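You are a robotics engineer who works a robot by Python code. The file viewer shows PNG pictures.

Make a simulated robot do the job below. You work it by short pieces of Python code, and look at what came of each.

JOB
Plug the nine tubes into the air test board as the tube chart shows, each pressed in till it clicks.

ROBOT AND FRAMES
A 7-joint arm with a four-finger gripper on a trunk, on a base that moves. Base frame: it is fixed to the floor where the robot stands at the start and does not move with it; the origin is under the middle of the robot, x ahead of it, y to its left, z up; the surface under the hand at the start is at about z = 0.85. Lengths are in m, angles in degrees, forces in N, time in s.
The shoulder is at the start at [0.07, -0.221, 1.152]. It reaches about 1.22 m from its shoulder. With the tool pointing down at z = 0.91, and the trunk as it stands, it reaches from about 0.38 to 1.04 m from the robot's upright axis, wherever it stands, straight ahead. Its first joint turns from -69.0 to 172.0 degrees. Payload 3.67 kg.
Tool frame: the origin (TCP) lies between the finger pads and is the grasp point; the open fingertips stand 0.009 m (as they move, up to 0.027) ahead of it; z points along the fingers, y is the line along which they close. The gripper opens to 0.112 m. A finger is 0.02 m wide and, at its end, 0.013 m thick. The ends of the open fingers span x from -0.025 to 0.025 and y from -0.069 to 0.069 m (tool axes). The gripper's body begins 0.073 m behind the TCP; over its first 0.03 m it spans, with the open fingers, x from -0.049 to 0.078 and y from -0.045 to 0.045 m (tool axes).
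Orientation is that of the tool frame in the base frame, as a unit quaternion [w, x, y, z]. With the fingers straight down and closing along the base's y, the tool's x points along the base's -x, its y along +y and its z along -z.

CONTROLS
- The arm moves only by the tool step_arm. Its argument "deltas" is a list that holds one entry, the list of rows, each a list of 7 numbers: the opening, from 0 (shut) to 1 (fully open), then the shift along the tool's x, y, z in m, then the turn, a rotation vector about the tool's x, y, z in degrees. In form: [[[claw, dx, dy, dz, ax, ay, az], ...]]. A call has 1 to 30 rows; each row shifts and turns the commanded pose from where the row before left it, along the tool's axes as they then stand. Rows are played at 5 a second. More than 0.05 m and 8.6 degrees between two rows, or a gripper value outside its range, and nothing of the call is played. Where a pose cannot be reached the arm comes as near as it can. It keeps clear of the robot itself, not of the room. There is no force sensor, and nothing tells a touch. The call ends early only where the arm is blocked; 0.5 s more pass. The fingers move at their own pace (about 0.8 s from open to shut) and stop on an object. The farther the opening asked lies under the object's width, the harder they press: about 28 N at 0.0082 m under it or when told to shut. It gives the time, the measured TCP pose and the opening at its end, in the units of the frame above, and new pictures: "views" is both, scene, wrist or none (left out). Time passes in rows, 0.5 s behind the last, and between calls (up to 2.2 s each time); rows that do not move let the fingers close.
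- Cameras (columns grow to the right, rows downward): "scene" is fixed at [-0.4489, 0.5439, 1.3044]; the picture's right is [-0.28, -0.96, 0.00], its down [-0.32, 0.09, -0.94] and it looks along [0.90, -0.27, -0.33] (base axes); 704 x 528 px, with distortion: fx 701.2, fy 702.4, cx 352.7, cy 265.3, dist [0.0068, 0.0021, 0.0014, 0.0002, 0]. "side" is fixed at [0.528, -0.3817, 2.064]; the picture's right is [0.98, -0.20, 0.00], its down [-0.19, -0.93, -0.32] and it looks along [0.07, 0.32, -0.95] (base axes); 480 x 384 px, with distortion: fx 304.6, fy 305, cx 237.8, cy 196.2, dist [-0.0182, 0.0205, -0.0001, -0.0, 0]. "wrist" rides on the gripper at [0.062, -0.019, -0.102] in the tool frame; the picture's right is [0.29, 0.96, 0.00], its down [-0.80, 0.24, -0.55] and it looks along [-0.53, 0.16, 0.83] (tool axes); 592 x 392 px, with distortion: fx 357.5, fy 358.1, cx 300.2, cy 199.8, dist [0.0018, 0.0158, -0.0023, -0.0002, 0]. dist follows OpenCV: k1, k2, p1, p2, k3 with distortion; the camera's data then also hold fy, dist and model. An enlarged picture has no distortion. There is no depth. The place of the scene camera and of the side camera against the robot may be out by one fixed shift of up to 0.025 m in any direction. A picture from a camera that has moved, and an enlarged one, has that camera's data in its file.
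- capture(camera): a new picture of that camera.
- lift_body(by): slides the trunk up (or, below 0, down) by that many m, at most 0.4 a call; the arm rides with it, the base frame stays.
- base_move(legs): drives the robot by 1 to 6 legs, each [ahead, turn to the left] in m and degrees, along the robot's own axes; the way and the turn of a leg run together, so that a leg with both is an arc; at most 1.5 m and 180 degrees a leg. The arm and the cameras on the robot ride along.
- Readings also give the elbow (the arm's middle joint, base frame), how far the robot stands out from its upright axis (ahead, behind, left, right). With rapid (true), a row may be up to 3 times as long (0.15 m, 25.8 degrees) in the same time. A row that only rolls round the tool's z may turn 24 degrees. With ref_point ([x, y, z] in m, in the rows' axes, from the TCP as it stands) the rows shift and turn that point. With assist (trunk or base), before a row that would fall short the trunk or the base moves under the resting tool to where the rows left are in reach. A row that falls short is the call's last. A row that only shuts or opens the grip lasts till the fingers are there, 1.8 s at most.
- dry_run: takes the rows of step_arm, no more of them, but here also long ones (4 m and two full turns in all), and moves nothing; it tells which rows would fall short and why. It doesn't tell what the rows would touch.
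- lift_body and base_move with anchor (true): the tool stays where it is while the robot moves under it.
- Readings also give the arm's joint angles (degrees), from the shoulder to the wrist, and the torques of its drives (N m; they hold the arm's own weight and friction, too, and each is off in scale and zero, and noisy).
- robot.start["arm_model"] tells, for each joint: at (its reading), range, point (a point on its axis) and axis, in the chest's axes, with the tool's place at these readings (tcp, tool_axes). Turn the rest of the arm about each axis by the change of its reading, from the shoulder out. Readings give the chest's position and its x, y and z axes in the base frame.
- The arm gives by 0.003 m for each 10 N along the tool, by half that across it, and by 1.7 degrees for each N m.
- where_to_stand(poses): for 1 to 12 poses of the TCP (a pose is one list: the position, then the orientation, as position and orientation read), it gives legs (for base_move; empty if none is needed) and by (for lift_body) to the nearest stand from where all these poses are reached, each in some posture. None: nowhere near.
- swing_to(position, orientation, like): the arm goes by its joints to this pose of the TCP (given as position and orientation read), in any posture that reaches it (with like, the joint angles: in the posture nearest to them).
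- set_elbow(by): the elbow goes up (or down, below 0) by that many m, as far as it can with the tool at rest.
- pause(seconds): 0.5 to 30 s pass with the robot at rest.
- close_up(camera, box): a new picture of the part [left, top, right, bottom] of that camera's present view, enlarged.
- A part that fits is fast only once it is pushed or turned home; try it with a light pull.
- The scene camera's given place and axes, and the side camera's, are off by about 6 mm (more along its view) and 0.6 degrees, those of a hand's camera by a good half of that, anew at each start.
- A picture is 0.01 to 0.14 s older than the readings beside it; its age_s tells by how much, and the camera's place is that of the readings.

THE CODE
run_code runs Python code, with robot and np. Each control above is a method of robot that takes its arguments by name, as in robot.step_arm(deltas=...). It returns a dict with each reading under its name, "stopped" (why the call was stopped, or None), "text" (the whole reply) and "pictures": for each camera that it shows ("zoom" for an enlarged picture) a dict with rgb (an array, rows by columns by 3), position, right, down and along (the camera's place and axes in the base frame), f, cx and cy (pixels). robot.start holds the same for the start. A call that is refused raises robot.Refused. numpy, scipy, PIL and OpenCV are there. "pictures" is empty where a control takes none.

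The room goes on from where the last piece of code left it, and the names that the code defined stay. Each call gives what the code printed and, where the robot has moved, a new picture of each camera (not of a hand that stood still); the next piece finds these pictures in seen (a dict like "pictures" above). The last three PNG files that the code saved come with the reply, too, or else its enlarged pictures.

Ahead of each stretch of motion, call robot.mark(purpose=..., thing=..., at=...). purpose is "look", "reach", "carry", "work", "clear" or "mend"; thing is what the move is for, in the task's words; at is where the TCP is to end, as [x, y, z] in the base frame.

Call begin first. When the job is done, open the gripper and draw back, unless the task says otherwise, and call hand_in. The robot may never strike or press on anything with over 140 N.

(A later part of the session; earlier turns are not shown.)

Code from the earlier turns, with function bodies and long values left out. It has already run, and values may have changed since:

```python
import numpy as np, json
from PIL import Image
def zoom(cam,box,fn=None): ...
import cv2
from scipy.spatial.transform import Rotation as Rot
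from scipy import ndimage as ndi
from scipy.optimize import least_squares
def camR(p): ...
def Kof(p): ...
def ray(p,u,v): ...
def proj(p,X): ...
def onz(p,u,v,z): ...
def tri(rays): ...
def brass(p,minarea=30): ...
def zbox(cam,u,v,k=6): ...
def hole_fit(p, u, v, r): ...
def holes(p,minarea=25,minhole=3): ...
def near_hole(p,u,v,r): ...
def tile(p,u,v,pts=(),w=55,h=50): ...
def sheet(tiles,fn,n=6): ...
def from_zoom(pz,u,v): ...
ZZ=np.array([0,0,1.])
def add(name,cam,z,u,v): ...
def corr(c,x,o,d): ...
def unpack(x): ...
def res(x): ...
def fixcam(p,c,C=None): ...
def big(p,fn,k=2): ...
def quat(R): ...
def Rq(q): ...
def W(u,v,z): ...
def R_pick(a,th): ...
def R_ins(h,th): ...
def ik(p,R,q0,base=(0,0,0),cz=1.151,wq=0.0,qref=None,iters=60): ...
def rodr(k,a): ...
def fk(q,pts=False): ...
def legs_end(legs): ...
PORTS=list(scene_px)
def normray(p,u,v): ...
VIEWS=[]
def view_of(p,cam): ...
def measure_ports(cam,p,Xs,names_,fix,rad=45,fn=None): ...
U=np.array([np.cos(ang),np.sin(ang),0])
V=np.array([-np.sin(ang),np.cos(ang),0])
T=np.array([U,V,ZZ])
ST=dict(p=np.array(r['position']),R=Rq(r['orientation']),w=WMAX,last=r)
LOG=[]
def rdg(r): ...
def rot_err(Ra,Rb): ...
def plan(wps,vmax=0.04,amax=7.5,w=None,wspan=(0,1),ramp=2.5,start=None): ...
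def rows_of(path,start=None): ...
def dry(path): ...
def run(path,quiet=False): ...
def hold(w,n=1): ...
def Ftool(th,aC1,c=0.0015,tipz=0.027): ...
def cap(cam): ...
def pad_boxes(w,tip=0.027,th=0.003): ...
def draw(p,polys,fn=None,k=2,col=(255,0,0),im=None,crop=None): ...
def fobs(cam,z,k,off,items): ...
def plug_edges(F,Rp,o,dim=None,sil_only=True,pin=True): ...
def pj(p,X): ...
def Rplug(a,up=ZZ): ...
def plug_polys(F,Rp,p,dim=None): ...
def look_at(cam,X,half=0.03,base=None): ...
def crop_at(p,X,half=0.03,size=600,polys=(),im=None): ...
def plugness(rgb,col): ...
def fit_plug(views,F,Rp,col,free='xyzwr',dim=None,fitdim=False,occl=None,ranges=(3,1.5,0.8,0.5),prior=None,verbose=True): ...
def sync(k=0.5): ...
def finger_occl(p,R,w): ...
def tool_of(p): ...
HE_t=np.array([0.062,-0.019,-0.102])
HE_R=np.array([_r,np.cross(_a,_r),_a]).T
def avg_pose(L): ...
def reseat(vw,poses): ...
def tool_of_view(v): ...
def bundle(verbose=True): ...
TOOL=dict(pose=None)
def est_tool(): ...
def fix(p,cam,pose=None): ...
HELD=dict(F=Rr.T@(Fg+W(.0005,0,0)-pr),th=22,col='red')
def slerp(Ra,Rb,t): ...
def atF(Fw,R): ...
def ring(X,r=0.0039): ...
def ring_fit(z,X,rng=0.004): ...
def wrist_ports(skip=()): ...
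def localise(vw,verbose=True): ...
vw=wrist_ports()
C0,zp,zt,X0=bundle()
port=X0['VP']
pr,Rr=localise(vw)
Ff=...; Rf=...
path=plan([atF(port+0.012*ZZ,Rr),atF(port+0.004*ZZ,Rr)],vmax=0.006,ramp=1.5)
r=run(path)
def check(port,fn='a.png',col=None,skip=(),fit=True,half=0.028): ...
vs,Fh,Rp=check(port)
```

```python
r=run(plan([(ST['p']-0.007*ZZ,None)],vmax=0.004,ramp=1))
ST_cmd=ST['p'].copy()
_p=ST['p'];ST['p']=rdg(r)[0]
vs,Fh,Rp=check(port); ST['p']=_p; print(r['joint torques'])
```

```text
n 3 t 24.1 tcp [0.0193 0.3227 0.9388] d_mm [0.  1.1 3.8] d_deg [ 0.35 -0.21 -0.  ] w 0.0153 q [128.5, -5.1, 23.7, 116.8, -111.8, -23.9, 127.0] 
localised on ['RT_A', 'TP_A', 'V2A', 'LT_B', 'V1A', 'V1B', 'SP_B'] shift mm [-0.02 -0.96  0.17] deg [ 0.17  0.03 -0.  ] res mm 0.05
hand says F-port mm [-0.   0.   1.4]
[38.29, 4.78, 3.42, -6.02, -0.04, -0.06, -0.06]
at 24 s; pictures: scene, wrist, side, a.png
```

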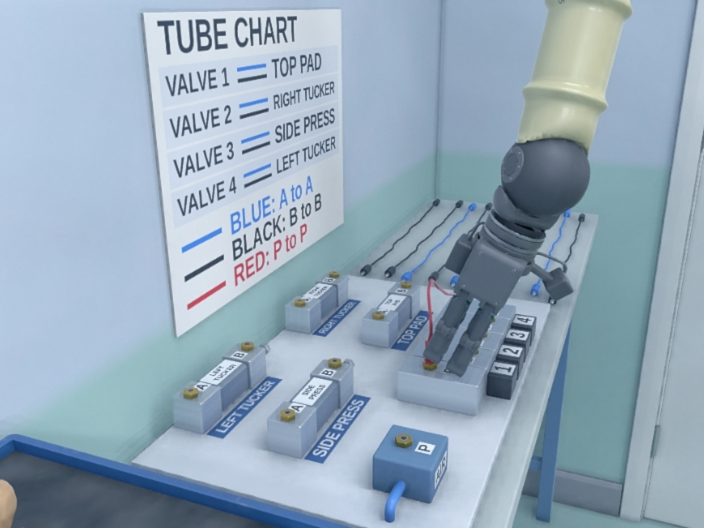

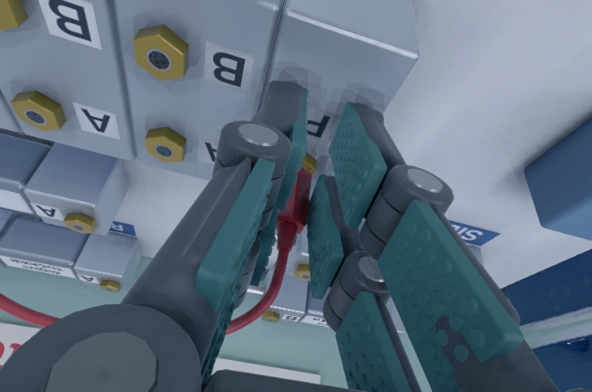

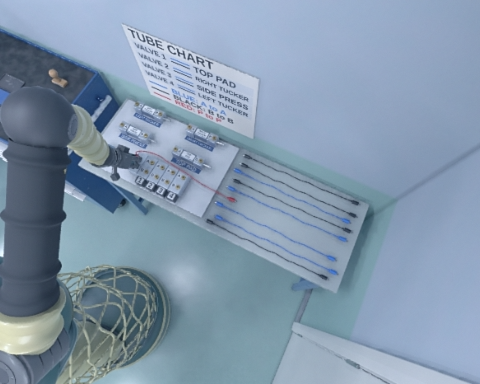

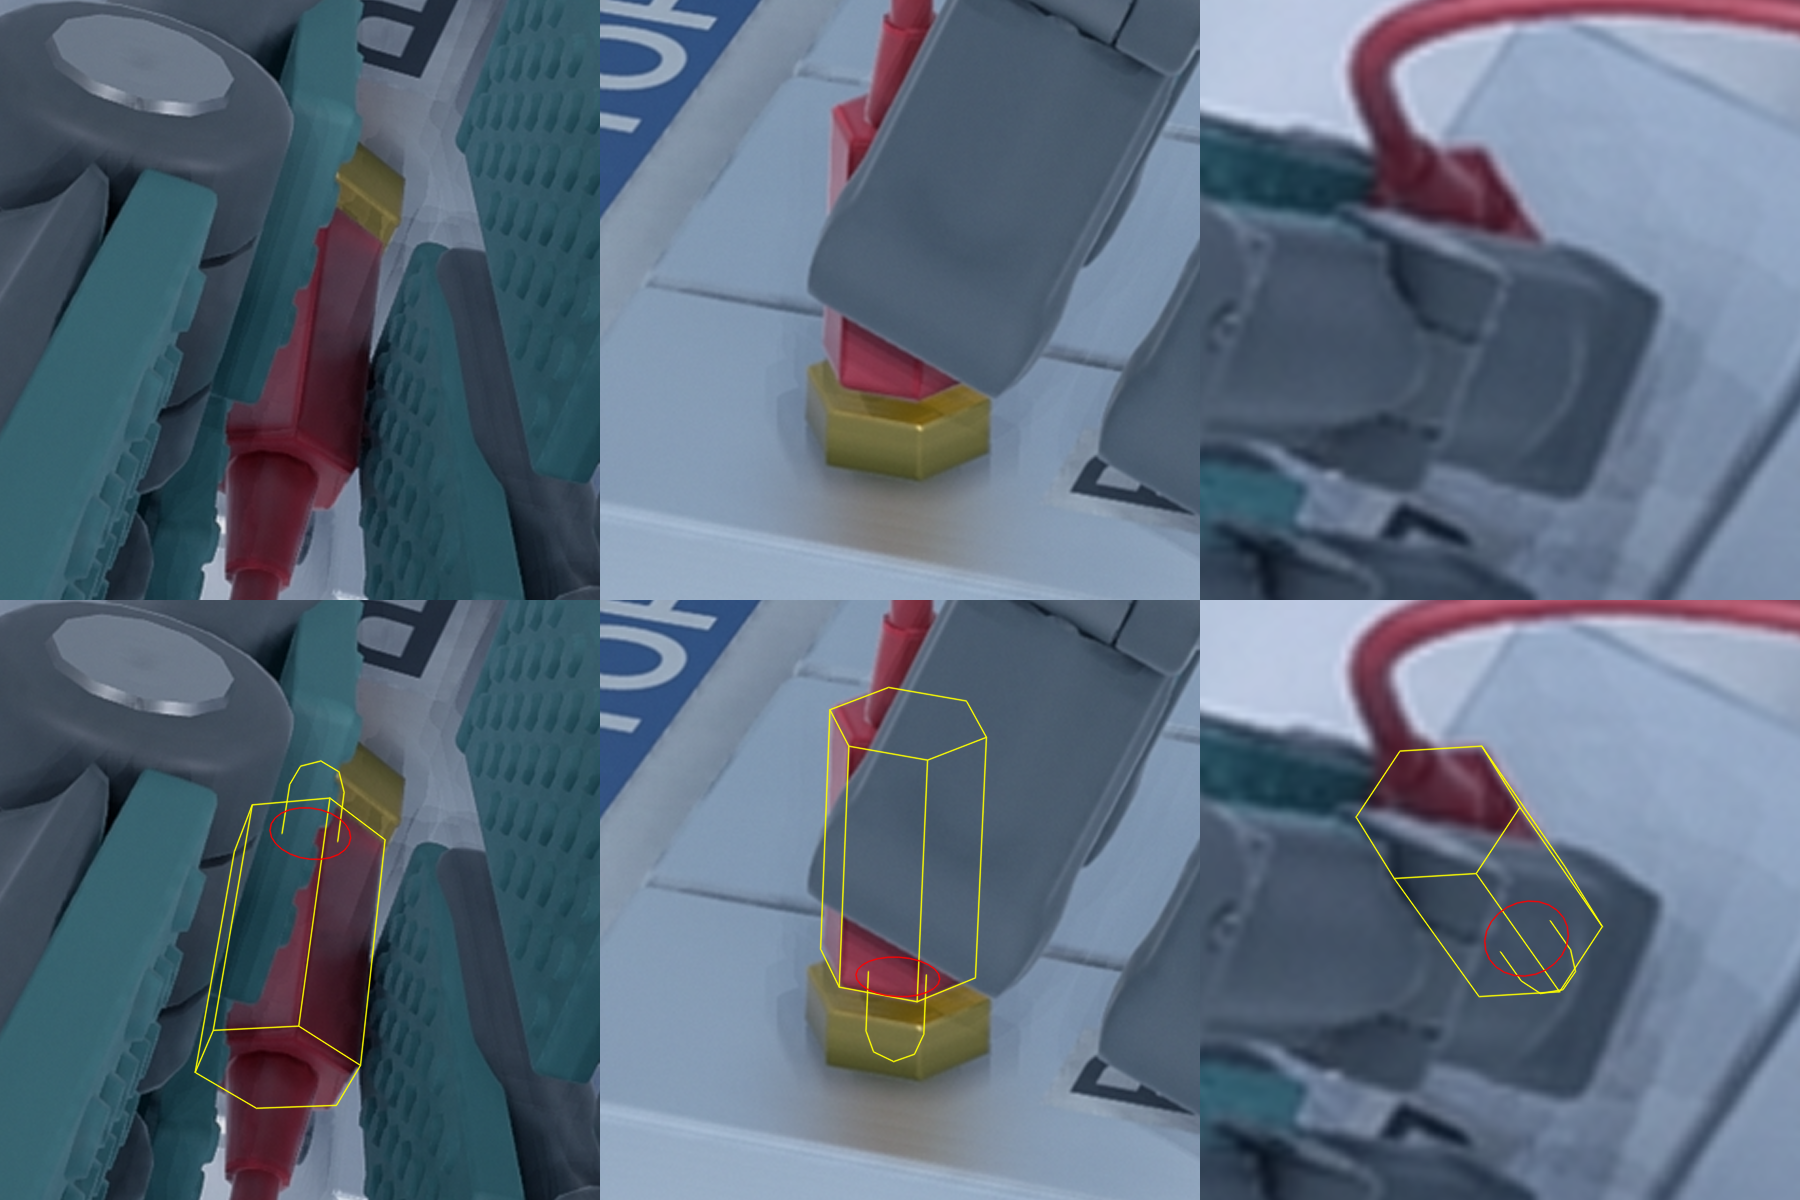

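```python
def est_tool():
    pc=cap('wrist'); L=[tool_of(pc),rdg(ST['last'])]
    if np.linalg.norm(avg_pose(L)[0]-ST['p'])<0.0028: L.append((ST['p'],ST['R']))
    TOOL['pose']=avg_pose(L); return TOOL['pose']
r=run(plan([(ST['p']-0.005*ZZ,None)],vmax=0.004,ramp=1))
vs,Fh,Rp=check(port); print(r['joint torques'])
```

```text
n 3 t 24.9 tcp [0.0195 0.3212 0.9377] d_mm [ 0.2 -0.5  7.7] d_deg [ 1.04 -0.14 -0.04] w 0.0153 q [127.9, -4.7, 24.1, 116.9, -113.5, -25.0, 128.3] 
localised on ['RT_A', 'TP_A', 'V2A', 'LT_B', 'V1A', 'V1B', 'SP_B'] shift mm [ 0.3   0.21 -0.03] deg [-0.07  0.1  -0.05] res mm 0.04
hand says F-port mm [-0.1  0.3 -0.2]
[32.36, 3.97, 3.03, -4.19, 0.38, 0.82, -0.13]
at 25 s; pictures: scene, wrist, side, a.png
```

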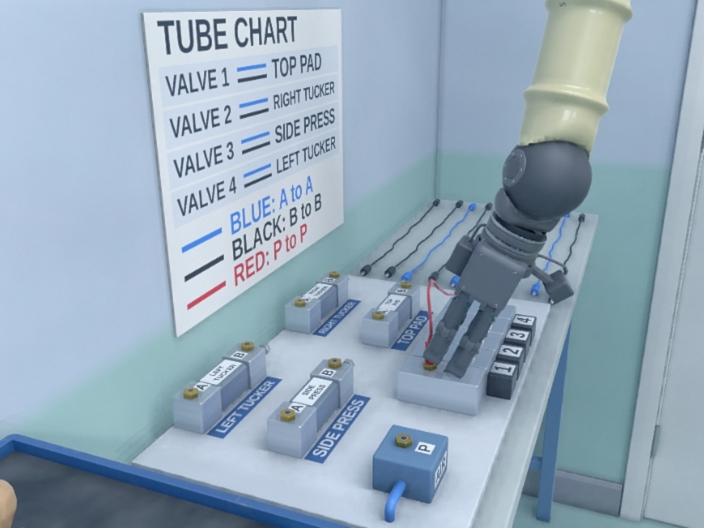

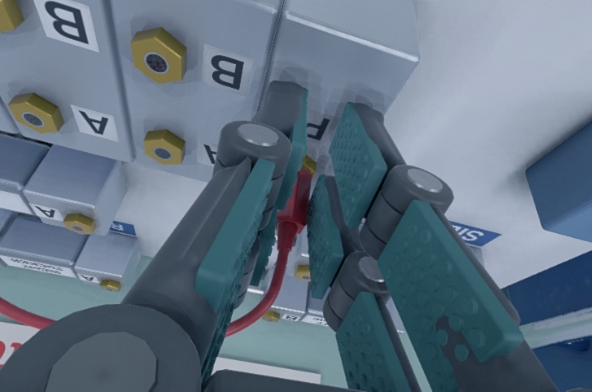

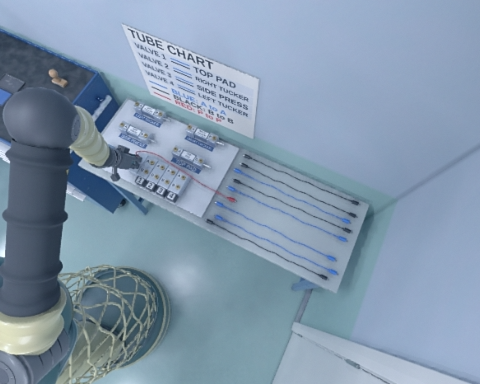

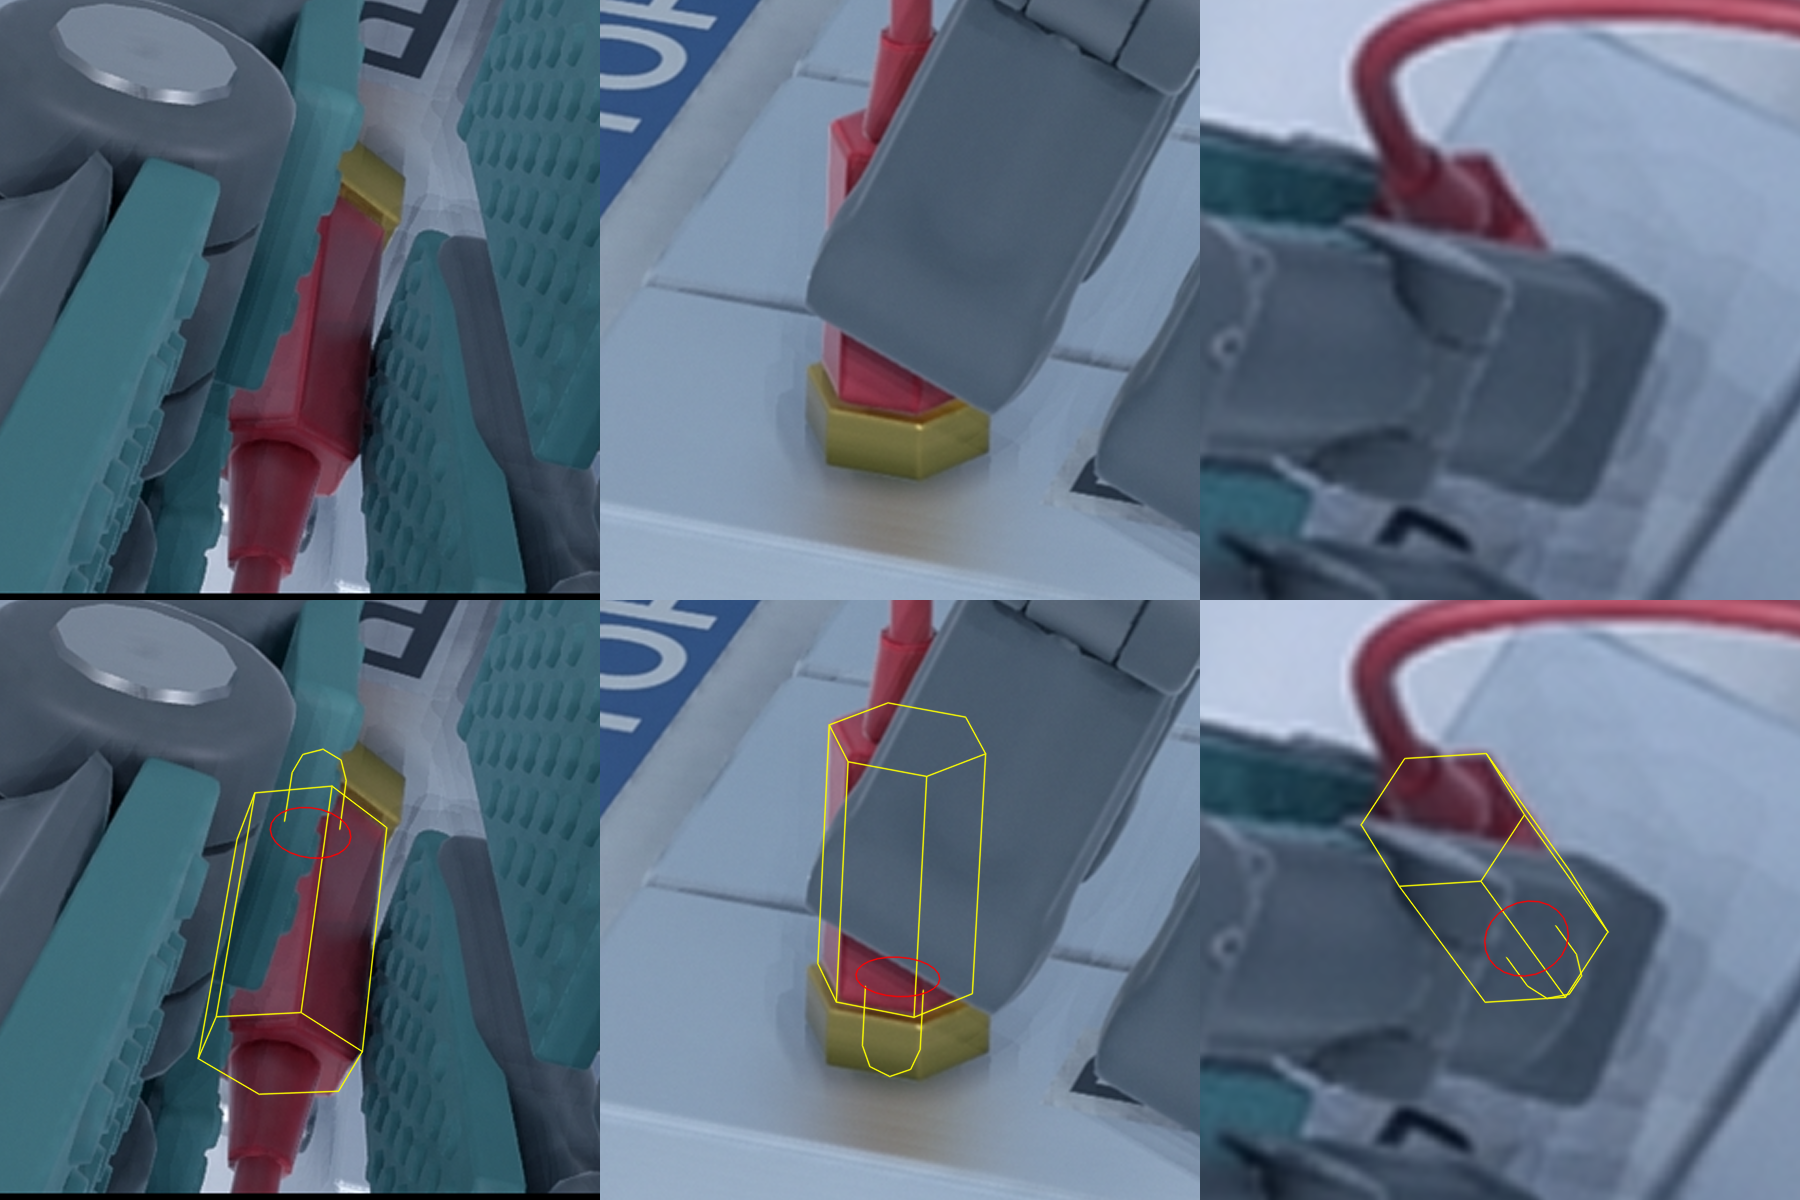

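```python
robot.mark(purpose='work',thing='red tube, light pull at valve block P',at=list(atF(port,ST['R'])[0]))
r=run(plan([(ST['p']+0.012*ZZ,None)],vmax=0.006,ramp=1))
vs,Fh,Rp=check(port); print(r['joint torques'])
```

```text
n 3 t 25.8 tcp [0.0187 0.3235 0.9374] d_mm [-0.6  1.8 -4.6] d_deg [-0.69 -0.2  -0.1 ] w 0.0153 q [128.8, -5.7, 23.2, 116.5, -108.9, -22.5, 124.8] 
localised on ['RT_A', 'TP_A', 'V2A', 'LT_B', 'V1A', 'V1B', 'SP_B'] shift mm [ 0.71 -0.3   0.  ] deg [0.28 0.17 0.11] res mm 0.05
hand says F-port mm [-0.1  0.3 -0.2]
[47.36, 8.19, 6.02, -8.07, -1.14, -0.63, 0.13]
at 26 s; pictures: scene, wrist, side, a.png
```

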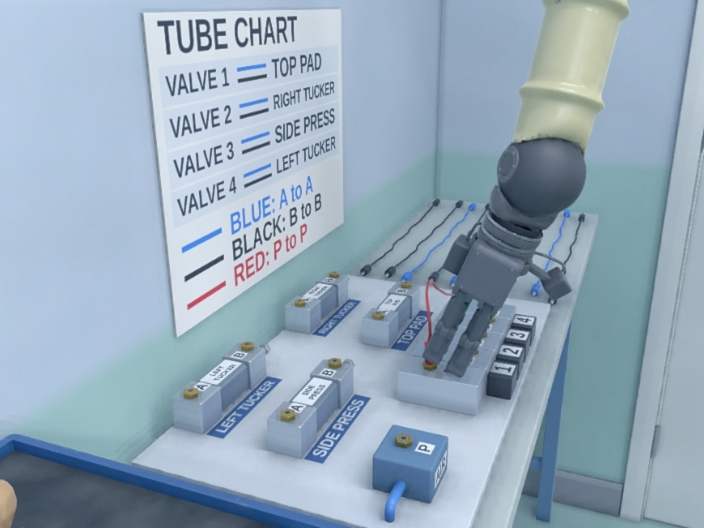

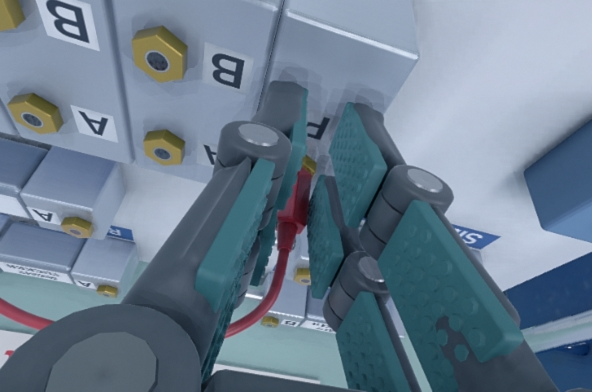

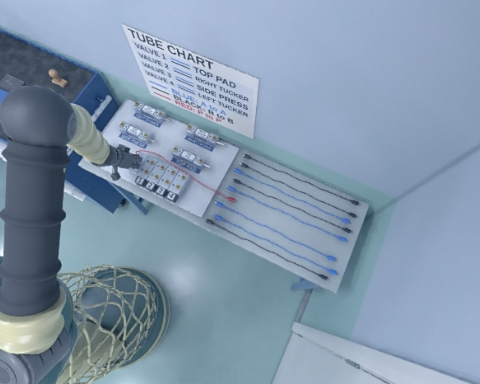

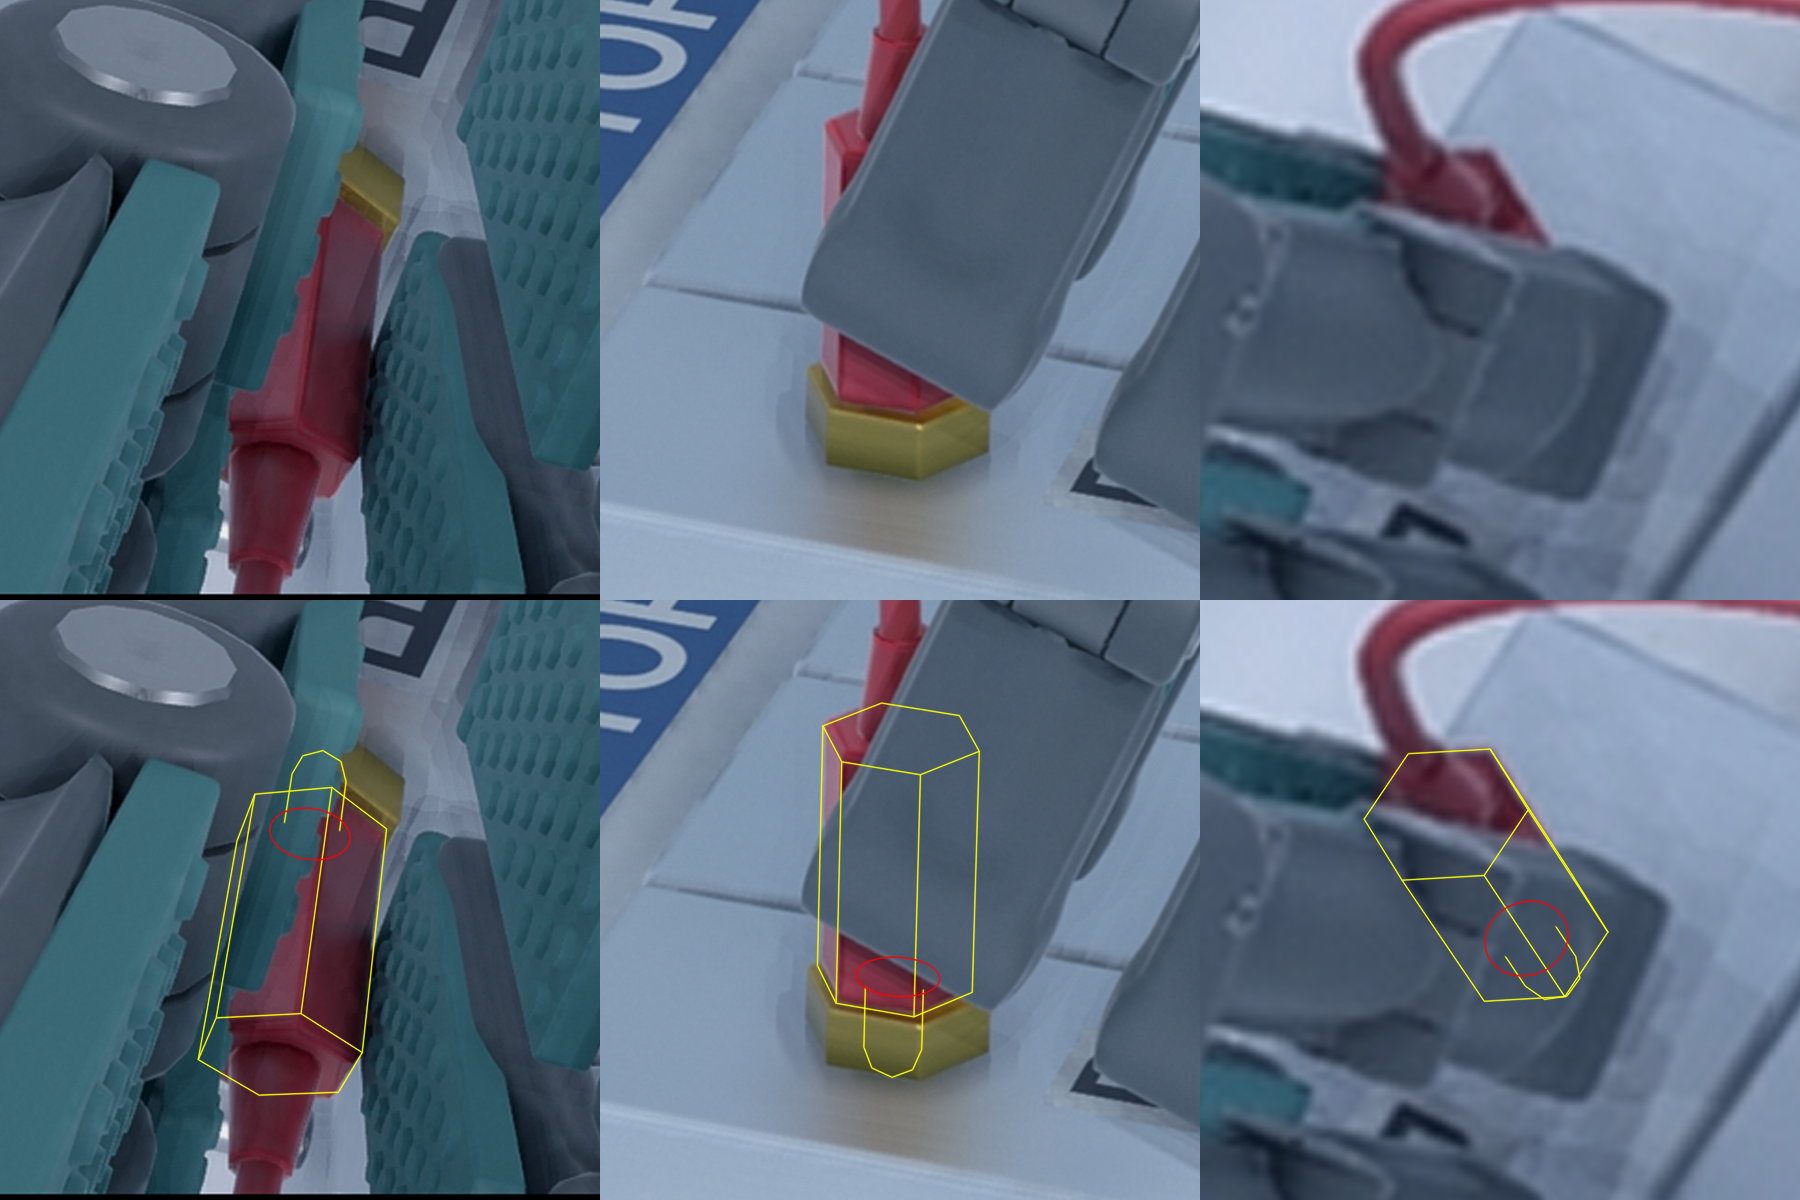

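```python
def topview(p,u0,u1,v0,v1,z=0.857,ppm=2.0,grid=0.05):
    nu=int((u1-u0)*1000*ppm);nv=int((v1-v0)*1000*ppm); uu,vv=np.meshgrid(u0+(np.arange(nu))/1000/ppm,v1-(np.arange(nv))/1000/ppm)
    P=uu[...,None]*U+vv[...,None]*V+z*ZZ; uv=pj(p,P.reshape(-1,3)).reshape(nv,nu,2).astype(np.float32)
    im=cv2.remap(p['rgb'],uv[...,0],uv[...,1],cv2.INTER_CUBIC)
    for g in np.arange(np.ceil(u0/grid)*grid,u1,grid):
        x=int(round((g-u0)*1000*ppm)); cv2.line(im,(x,0),(x,12),(255,255,0)); cv2.putText(im,f'{g:.2f}',(x+2,24),0,.45,(255,255,0))
    for g in np.arange(np.ceil(v0/grid)*grid,v1,grid):
        y=int(round((v1-g)*1000*ppm)); cv2.line(im,(0,y),(12,y),(255,255,0)); cv2.putText(im,f'{g:.2f}',(14,y+4),0,.45,(255,255,0))
    return im
def find_plug(p,col,near,a0,rad=0.06,dang=75,z=None):
    """template search for a lying plug on the table; returns front-face centre and pin direction"""
    z=z or zt; res=.0005; n=int((rad+.04)/res); g=np.arange(-n,n+1)*res; uu,vv=np.meshgrid(g,g); c=np.array([near[0],near[1],z])
    P=c+uu[...,None]*U+vv[...,None]*V; uv=pj(p,P.reshape(-1,3)).reshape(*uu.shape,2).astype(np.float32)
    m=cv2.remap(plugness(p['rgb'],col).astype(np.float32),uv[...,0],uv[...,1],cv2.INTER_LINEAR,borderValue=0.2); best=(-9,)
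    k=np.arange(-60,61)*res; ku,kv=np.meshgrid(k,k); b0=np.arctan2(a0@V,a0@U)
    for an in b0+np.radians(np.arange(-dang,dang+1,3)):
        s=ku*np.cos(an)+kv*np.sin(an); t=-ku*np.sin(an)+kv*np.cos(an)
        ins=((abs(s)<.012)&(abs(t)<.0065))|((s<0)&(s>-.022)&(abs(t)<.003)); out=(s<.019)&(s>-.022)&(abs(t)<.013)&~((abs(s)<.0135)&(abs(t)<.0085))&~((s<0)&(abs(t)<.005))
        sc=cv2.filter2D(m,-1,(ins/ins.sum()-out/out.sum()).astype(np.float32)); sc[np.hypot(uu,vv)>rad]=-9; j,i=np.unravel_index(np.argmax(sc),sc.shape)
        if sc[j,i]>best[0]: best=(sc[j,i],P[j,i],an)
    a=np.cos(best[2])*U+np.sin(best[2])*V; return best[1]+0.0125*a,a,best[0]
ps=look_at('side',W(0.42,0.37,0.857),0.16)
Fq,aq,sc=find_plug(ps,'red',W(0.42,0.37,0),U); print(T@Fq,T@aq,sc)
ps2=look_at('side',Fq,0.03)
Fq,Rq_,_,_=fit_plug([ps2],Fq,Rplug(aq),'red',free='yzw',ranges=(2,1,1)); aq=Rq_[:,2]; print(T@Fq,np.degrees(np.arctan2(aq@V,aq@U)))
Image.fromarray(topview(look_at('side',W(0.25,0.4,0.857),0.36),-.2,.65,.2,.63,ppm=1.6)).save('a.png')
sheet([crop_at(ps2,Fq,0.06,polys=plug_polys(Fq,Rq_,ps2))],'b.png',1)
```

```text
[0.4505 0.3772 0.8567] [0.9986 0.0523 0.    ] 1.1649166
edges [69] median mm 0.047 inl 0.87
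[0.4498 0.3769 0.8567] 1.9836880843925997
at 26 s; pictures: a.png, b.png
```

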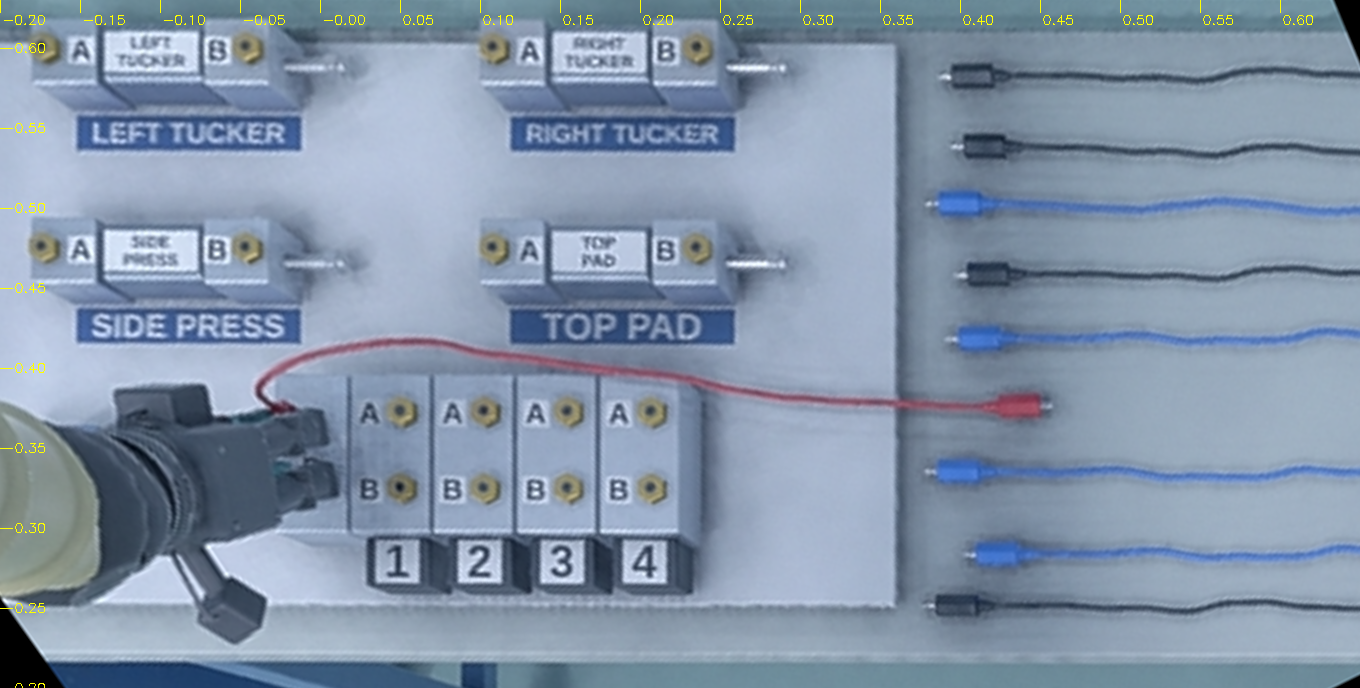

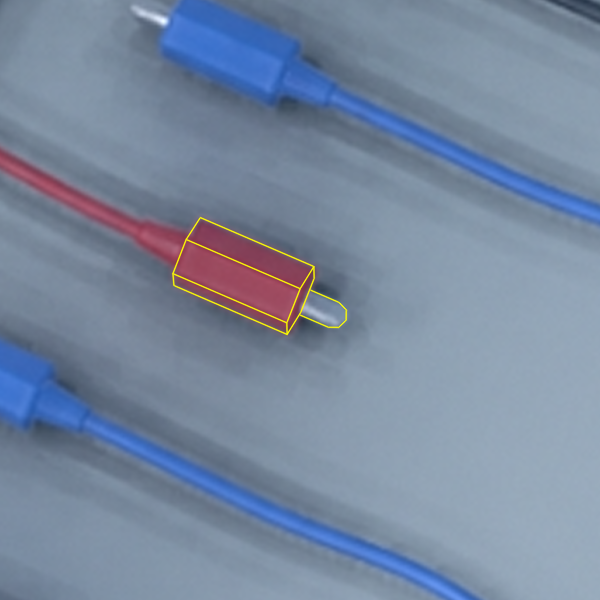

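```python
RP=0.0075
def Ftool(th,aC1,c=0.0015,tipz=0.0265):
    t=np.radians(th); ad=np.array([np.sin(t),0,np.cos(t)]); nd=np.array([np.cos(t),0,-np.sin(t)])
    return np.array([-0.025,0,tipz])-aC1*ad+(0.007-c)*nd
DONE={'VP':'red'}
def release_path(dz=-0.004,w=0.028):
    p=ST['p']+dz*ZZ; return [(p,ST['R'].copy(),0.012),(p,ST['R'].copy(),w)]
def after(path): return (path[-1][0],path[-1][1],path[-1][2])
th=24; aC1=-0.0165
Rg=R_pick(aq,th); pg=Fq-Rg@Ftool(th,aC1); pre=pg+0.022*ZZ-0.003*aq
rel=release_path(); p1,R1,_=after(rel)
wps=[(p1+W(0,-0.022,0.035),R1),(W(0.17,0.30,1.04),slerp(R1,Rg,0.45)),(pre+W(-0.02,-0.01,0.075),slerp(R1,Rg,0.97)),(pre,Rg)]
path=plan(wps,vmax=0.035,start=after(rel),w=0.030)
print(len(path),dry(rel+path))
robot.mark(purpose='clear',thing='red tube at valve block P',at=list(wps[0][0]))
r=run(rel)
robot.mark(purpose='reach',thing='red tube, free plug',at=list(pg))
r=run(path)
def see_lying(F,a,col,fn='a.png',w=0.030):
    pr,Rr=est_tool(); oc=finger_occl(pr,Rr,w)
    vw_=look_at('wrist',F-0.008*a,0.04); F=np.array([F[0],F[1],zt])
    Fw,Rw,_,n=fit_plug([vw_],F,Rplug(a),col,free='yzw',occl=oc,ranges=(4,2,1,.5))
    Fw2,Rw2,_,n=fit_plug([vw_],Fw,Rw,col,free='xyzwpr',occl=oc,ranges=(1,.7,.5),prior=[1.5,5,5,10,4,30])
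    print('plug',T@Fw,'yaw',round(np.degrees(np.arctan2(Rw[:,2]@V,Rw[:,2]@U)),1),'shift mm',np.round(T@(Fw-F)*1e3,1),'| free fit',T@Fw2,T@Rw2[:,2])
    vs=[vw_]+[look_at(c,F-0.008*a) for c in('scene','side')]
    sheet([crop_at(p,Fw-0.008*a,0.04,polys=plug_polys(Fw2,Rw2,p)) for p in vs],fn,3)
    return Fw,Rw[:,2],Fw2,Rw2
Fw,aw,Fw2,Rw2=see_lying(Fq,aq,'red')
```

```text
22 every row is in reach
n 2 t 27.0 tcp [0.0192 0.3228 0.9366] d_mm [-0.   1.1 -1.4] d_deg [-0.12 -0.1  -0.03] w 0.0275 q [128.4, -5.2, 23.5, 116.5, -110.6, -23.4, 126.1] 
n 22 t 31.8 tcp [0.4161 0.3766 0.9061] d_mm [-0.2  0.9 -0.7] d_deg [ 0.11 -0.17  0.07] w 0.0287 q [111.7, 4.1, 6.5, 98.0, -87.3, -73.9, -14.5] 
edges [52] median mm 0.03 inl 0.87
edges [54] median mm 0.023 inl 0.98
plug [0.4496 0.3769 0.8567] yaw 3.6 shift mm [-0.2  0.   0. ] | free fit [0.4496 0.3768 0.8561] [ 0.9966  0.049  -0.066 ]
at 32 s; pictures: scene, wrist, side, a.png
```

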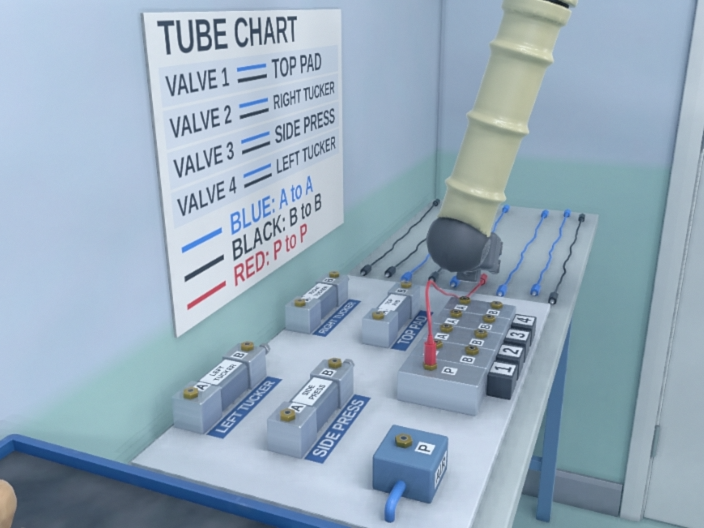

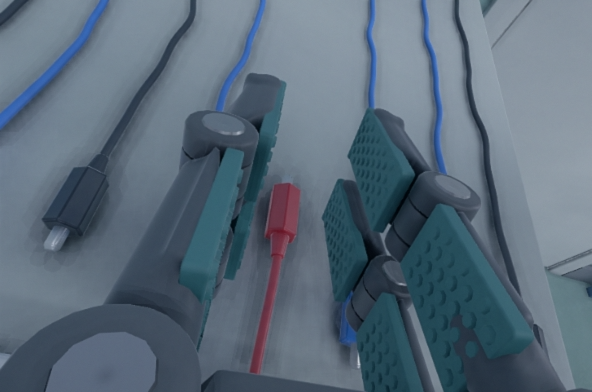

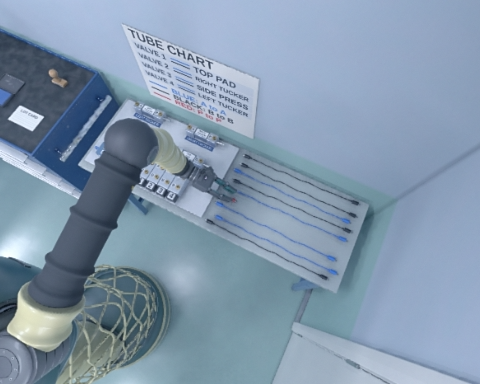

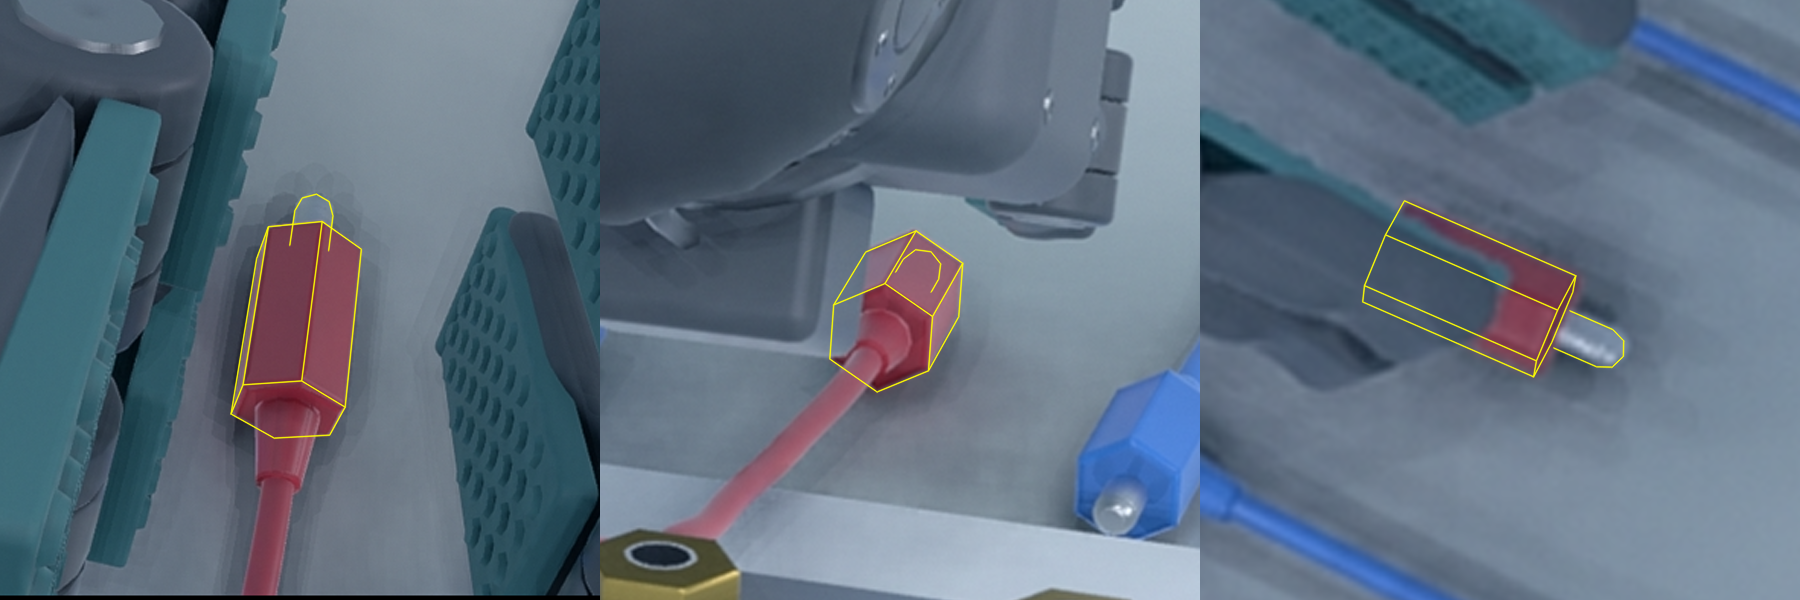

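```python
def grasp(F,a,th,aC1,col,thing,c=0.0015):
    pr,Rr=TOOL['pose']; ST['p'],ST['R']=pr.copy(),Rr.copy()
    Rg=R_pick(a,th); pg=F-Rg@Ftool(th,aC1,c)
    robot.mark(purpose='reach',thing=thing,at=list(pg))
    path=plan([(pg,Rg)],vmax=0.012,ramp=1.5)+[(pg,Rg,0.0)]
    r=run(path); HELD.update(F=Ftool(th,aC1,c),th=th,col=col); return r
r=grasp(Fw,aw,th,aC1,'red','red tube, free plug')
assert 0.014<r['gripper_width']<0.0165
Rg=ST['R'].copy(); Ri=R_ins(-V,th); port=X0['AIR']; hover=port+0.022*ZZ
wps=[atF(Fw+W(-0.01,0,0.04),slerp(Rg,Ri,0.04)),atF(W(0.34,0.27,0.99),slerp(Rg,Ri,0.4)),atF(W(0.16,0.13,1.02),slerp(Rg,Ri,0.8)),atF(W(-0.06,0.13,1.0),Ri),atF(W(-0.135,0.25,0.965),Ri),atF(hover,Ri)]
path=plan(wps,vmax=0.035,amax=7); print(len(path),dry(path))
```

```text
n 5 t 33.3 tcp [0.4227 0.3766 0.8838] d_mm [ 3.6  1.6 -1. ] d_deg [ 0.07 -0.19 -0.16] w 0.0154 q [109.6, 4.2, 6.1, 97.3, -89.5, -72.9, -13.4] 
30 would fall short: row 16 (row 16: joint 4 at its end (1 is at the shoulder); short by 0.031 m and 6.0 degrees; the last pose is in reach with the trunk moved by -0.05 m; with assist the robot looks for a place from which the rows are in reach)
at 33 s; pictures: scene, wrist, side
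```

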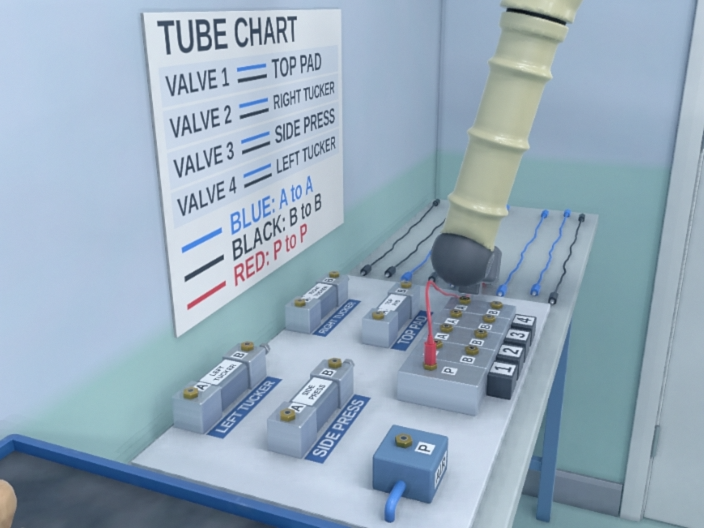

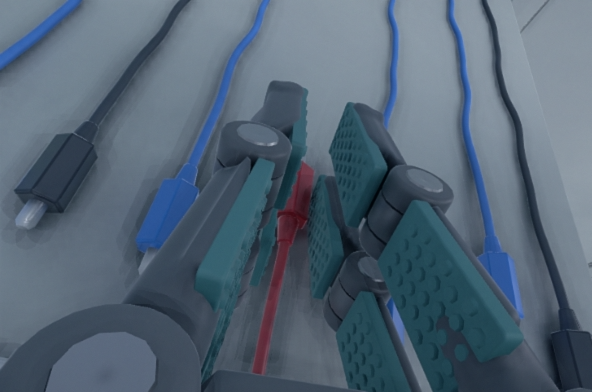

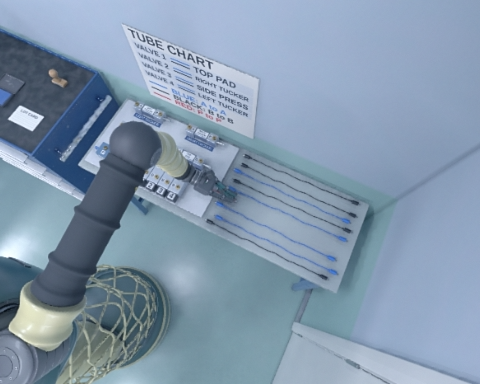

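```python
for v1,v2 in[(0.20,0.15),(0.23,0.17),(0.26,0.19)]:
    wps=[atF(Fw+W(-0.01,0,0.04),slerp(Rg,Ri,0.04)),atF(W(0.34,0.31,0.99),slerp(Rg,Ri,0.35)),atF(W(0.14,v1,1.0),slerp(Rg,Ri,0.7)),atF(W(-0.06,v2,0.99),slerp(Rg,Ri,0.93)),atF(W(-0.135,0.26,0.96),Ri),atF(hover,Ri)]
    path=plan(wps,vmax=0.035,amax=7); t=dry(path); print(v1,v2,len(path),t)
    if 'every' in t: break
pr,Rr=est_tool(); print(T@pr,T@ST['p'])
def Rheld(Rr,th=None):
    t=np.radians(th or HELD['th']); return Rr@Rplug(np.array([np.sin(t),0,np.cos(t)]),np.array([1.,0,0]))
Fh=pr+Rr@HELD['F']; vs=[look_at('wrist',Fh-0.012*aw,0.03),look_at('scene',Fh),look_at('side',Fh)]
sheet([crop_at(p,Fh-0.012*aw,0.028,polys=plug_polys(Fh,Rheld(Rr),p)) for p in vs],'a.png',3)
```

```text
0.2 0.15 28 every row is in reach
[0.4218 0.3759 0.8836] [0.4191 0.375  0.8848]
at 33 s; pictures: scene, wrist, side, a.png
```

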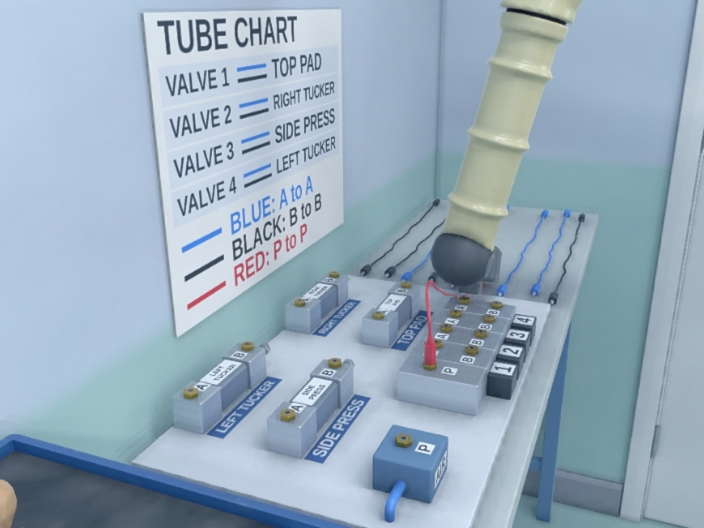

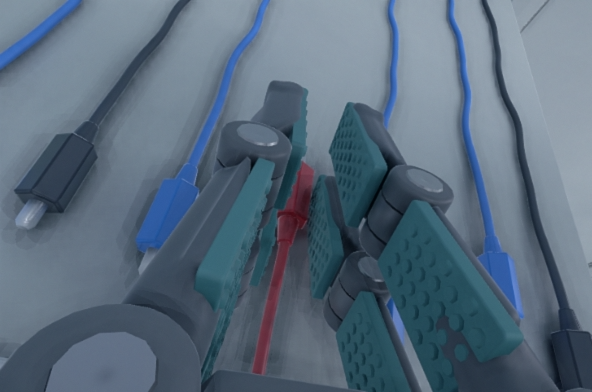

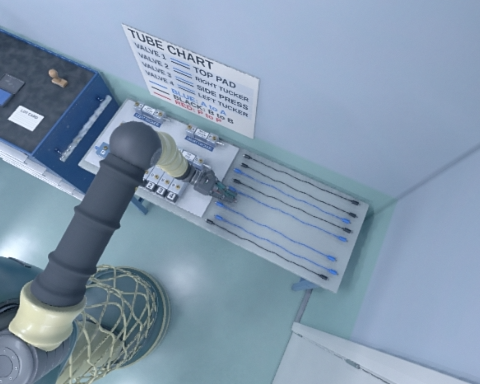

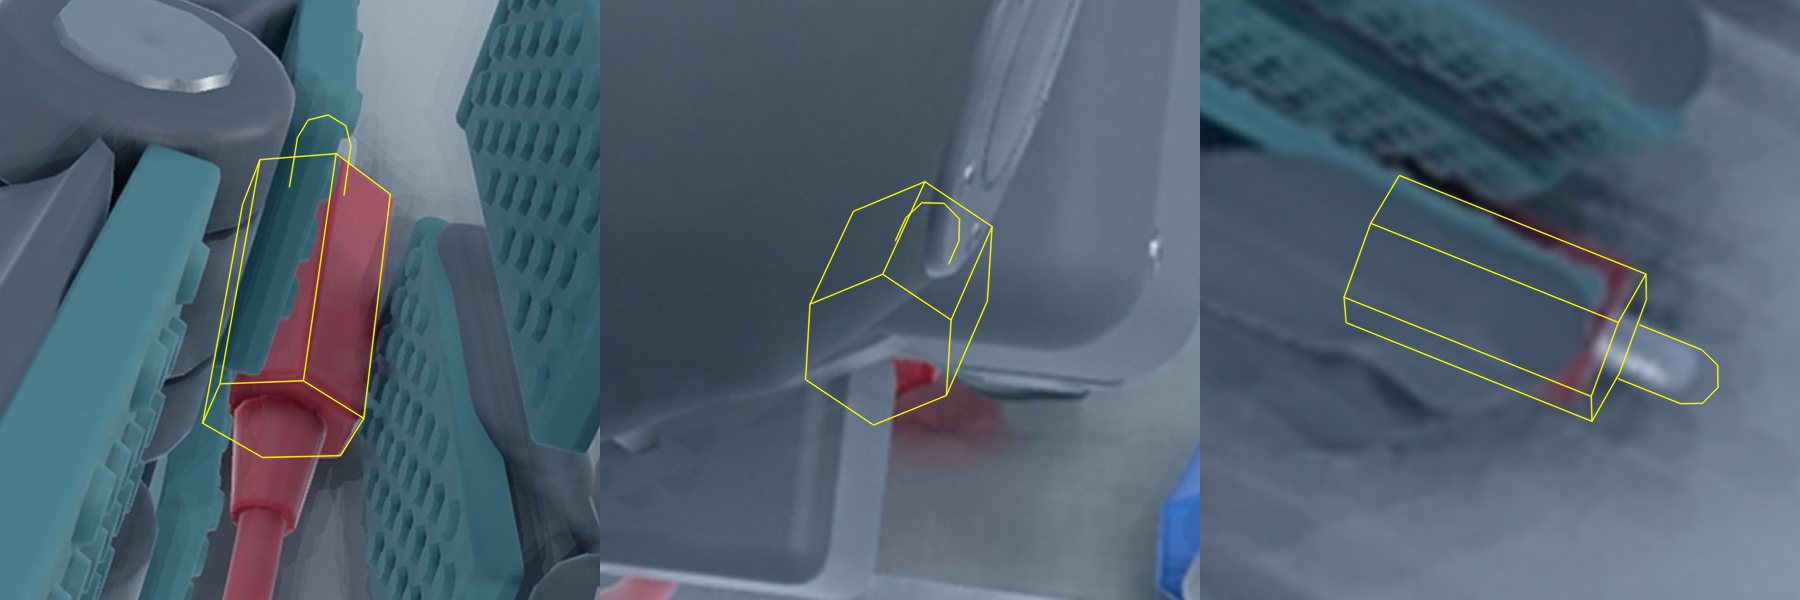

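```python
def est_tool():
    pc=cap('wrist'); L=[tool_of(pc),rdg(ST['last'])]
    if np.linalg.norm(avg_pose(L)[0]-ST['p'])<0.0036: L+=[(ST['p'],ST['R'])]*2
    TOOL['pose']=avg_pose(L); return TOOL['pose']
robot.mark(purpose='carry',thing='red tube, to AIR P',at=list(wps[-1][0]))
r=run(path)
def hover_look(port,fn='a.png',skip=(),use=('scene','side','wrist'),free='xyzpr'):
    vw=wrist_ports(tuple(DONE)+tuple(skip)); pr,Rr=localise(vw); Fh=pr+Rr@HELD['F']; Rp=Rheld(Rr); print('hand says F-port mm',np.round(T@(Fh-port)*1e3,1))
    vs={c:look_at(c,Fh-0.008*Rp[:,2],0.035) for c in('wrist','scene','side')}
    Ff,Rf,_,n=fit_plug([vs[c] for c in use],Fh,Rp,HELD['col'],free=free,occl=finger_occl(pr,Rr,0.0153),ranges=(2.5,1.2,.6),prior=[1.5,.3,1.5,1,4,20])
    print('fit F-port mm',np.round(T@(Ff-port)*1e3,1),'axis',T@Rf[:,2],'shift in plug frame (n,side,a) mm',np.round((Ff-Fh)@Rp*1e3,2))
    c=Fh-0.002*ZZ
    sheet([crop_at(p,c,0.032) for p in vs.values()]+[crop_at(p,c,0.032,polys=plug_polys(Ff,Rf,p)+[(ring(port),(255,0,0)),(np.array([port,port+.02*ZZ]),(255,0,0))]) for p in vs.values()],fn,3)
    return Ff,Rf,vs,vw
Ff,Rf,vs,vw=hover_look(port)
```

```text
n 28 t 39.3 tcp [-0.1388  0.3022  0.9607] d_mm [ 0.3 -0.   0.1] d_deg [-0.09  0.08  0.08] w 0.0154 q [124.9, -10.1, 38.8, 108.6, -96.4, -37.1, 118.2] 
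localised on ['LT_B', 'SP_B'] shift mm [0.   0.3  0.38] deg [-0.03 -0.04  0.04] res mm 0.02
hand says F-port mm [-0.1  0.2 22.9]
edges [9, 11, 10] median mm 0.056 inl 0.87
fit F-port mm [-0.1  1.4 23. ] axis [ 0.0035  0.0908 -0.9959] shift in plug frame (n,side,a) mm [-1.21  0.05 -0.04]
at 39 s; pictures: scene, wrist, side, a.png
```

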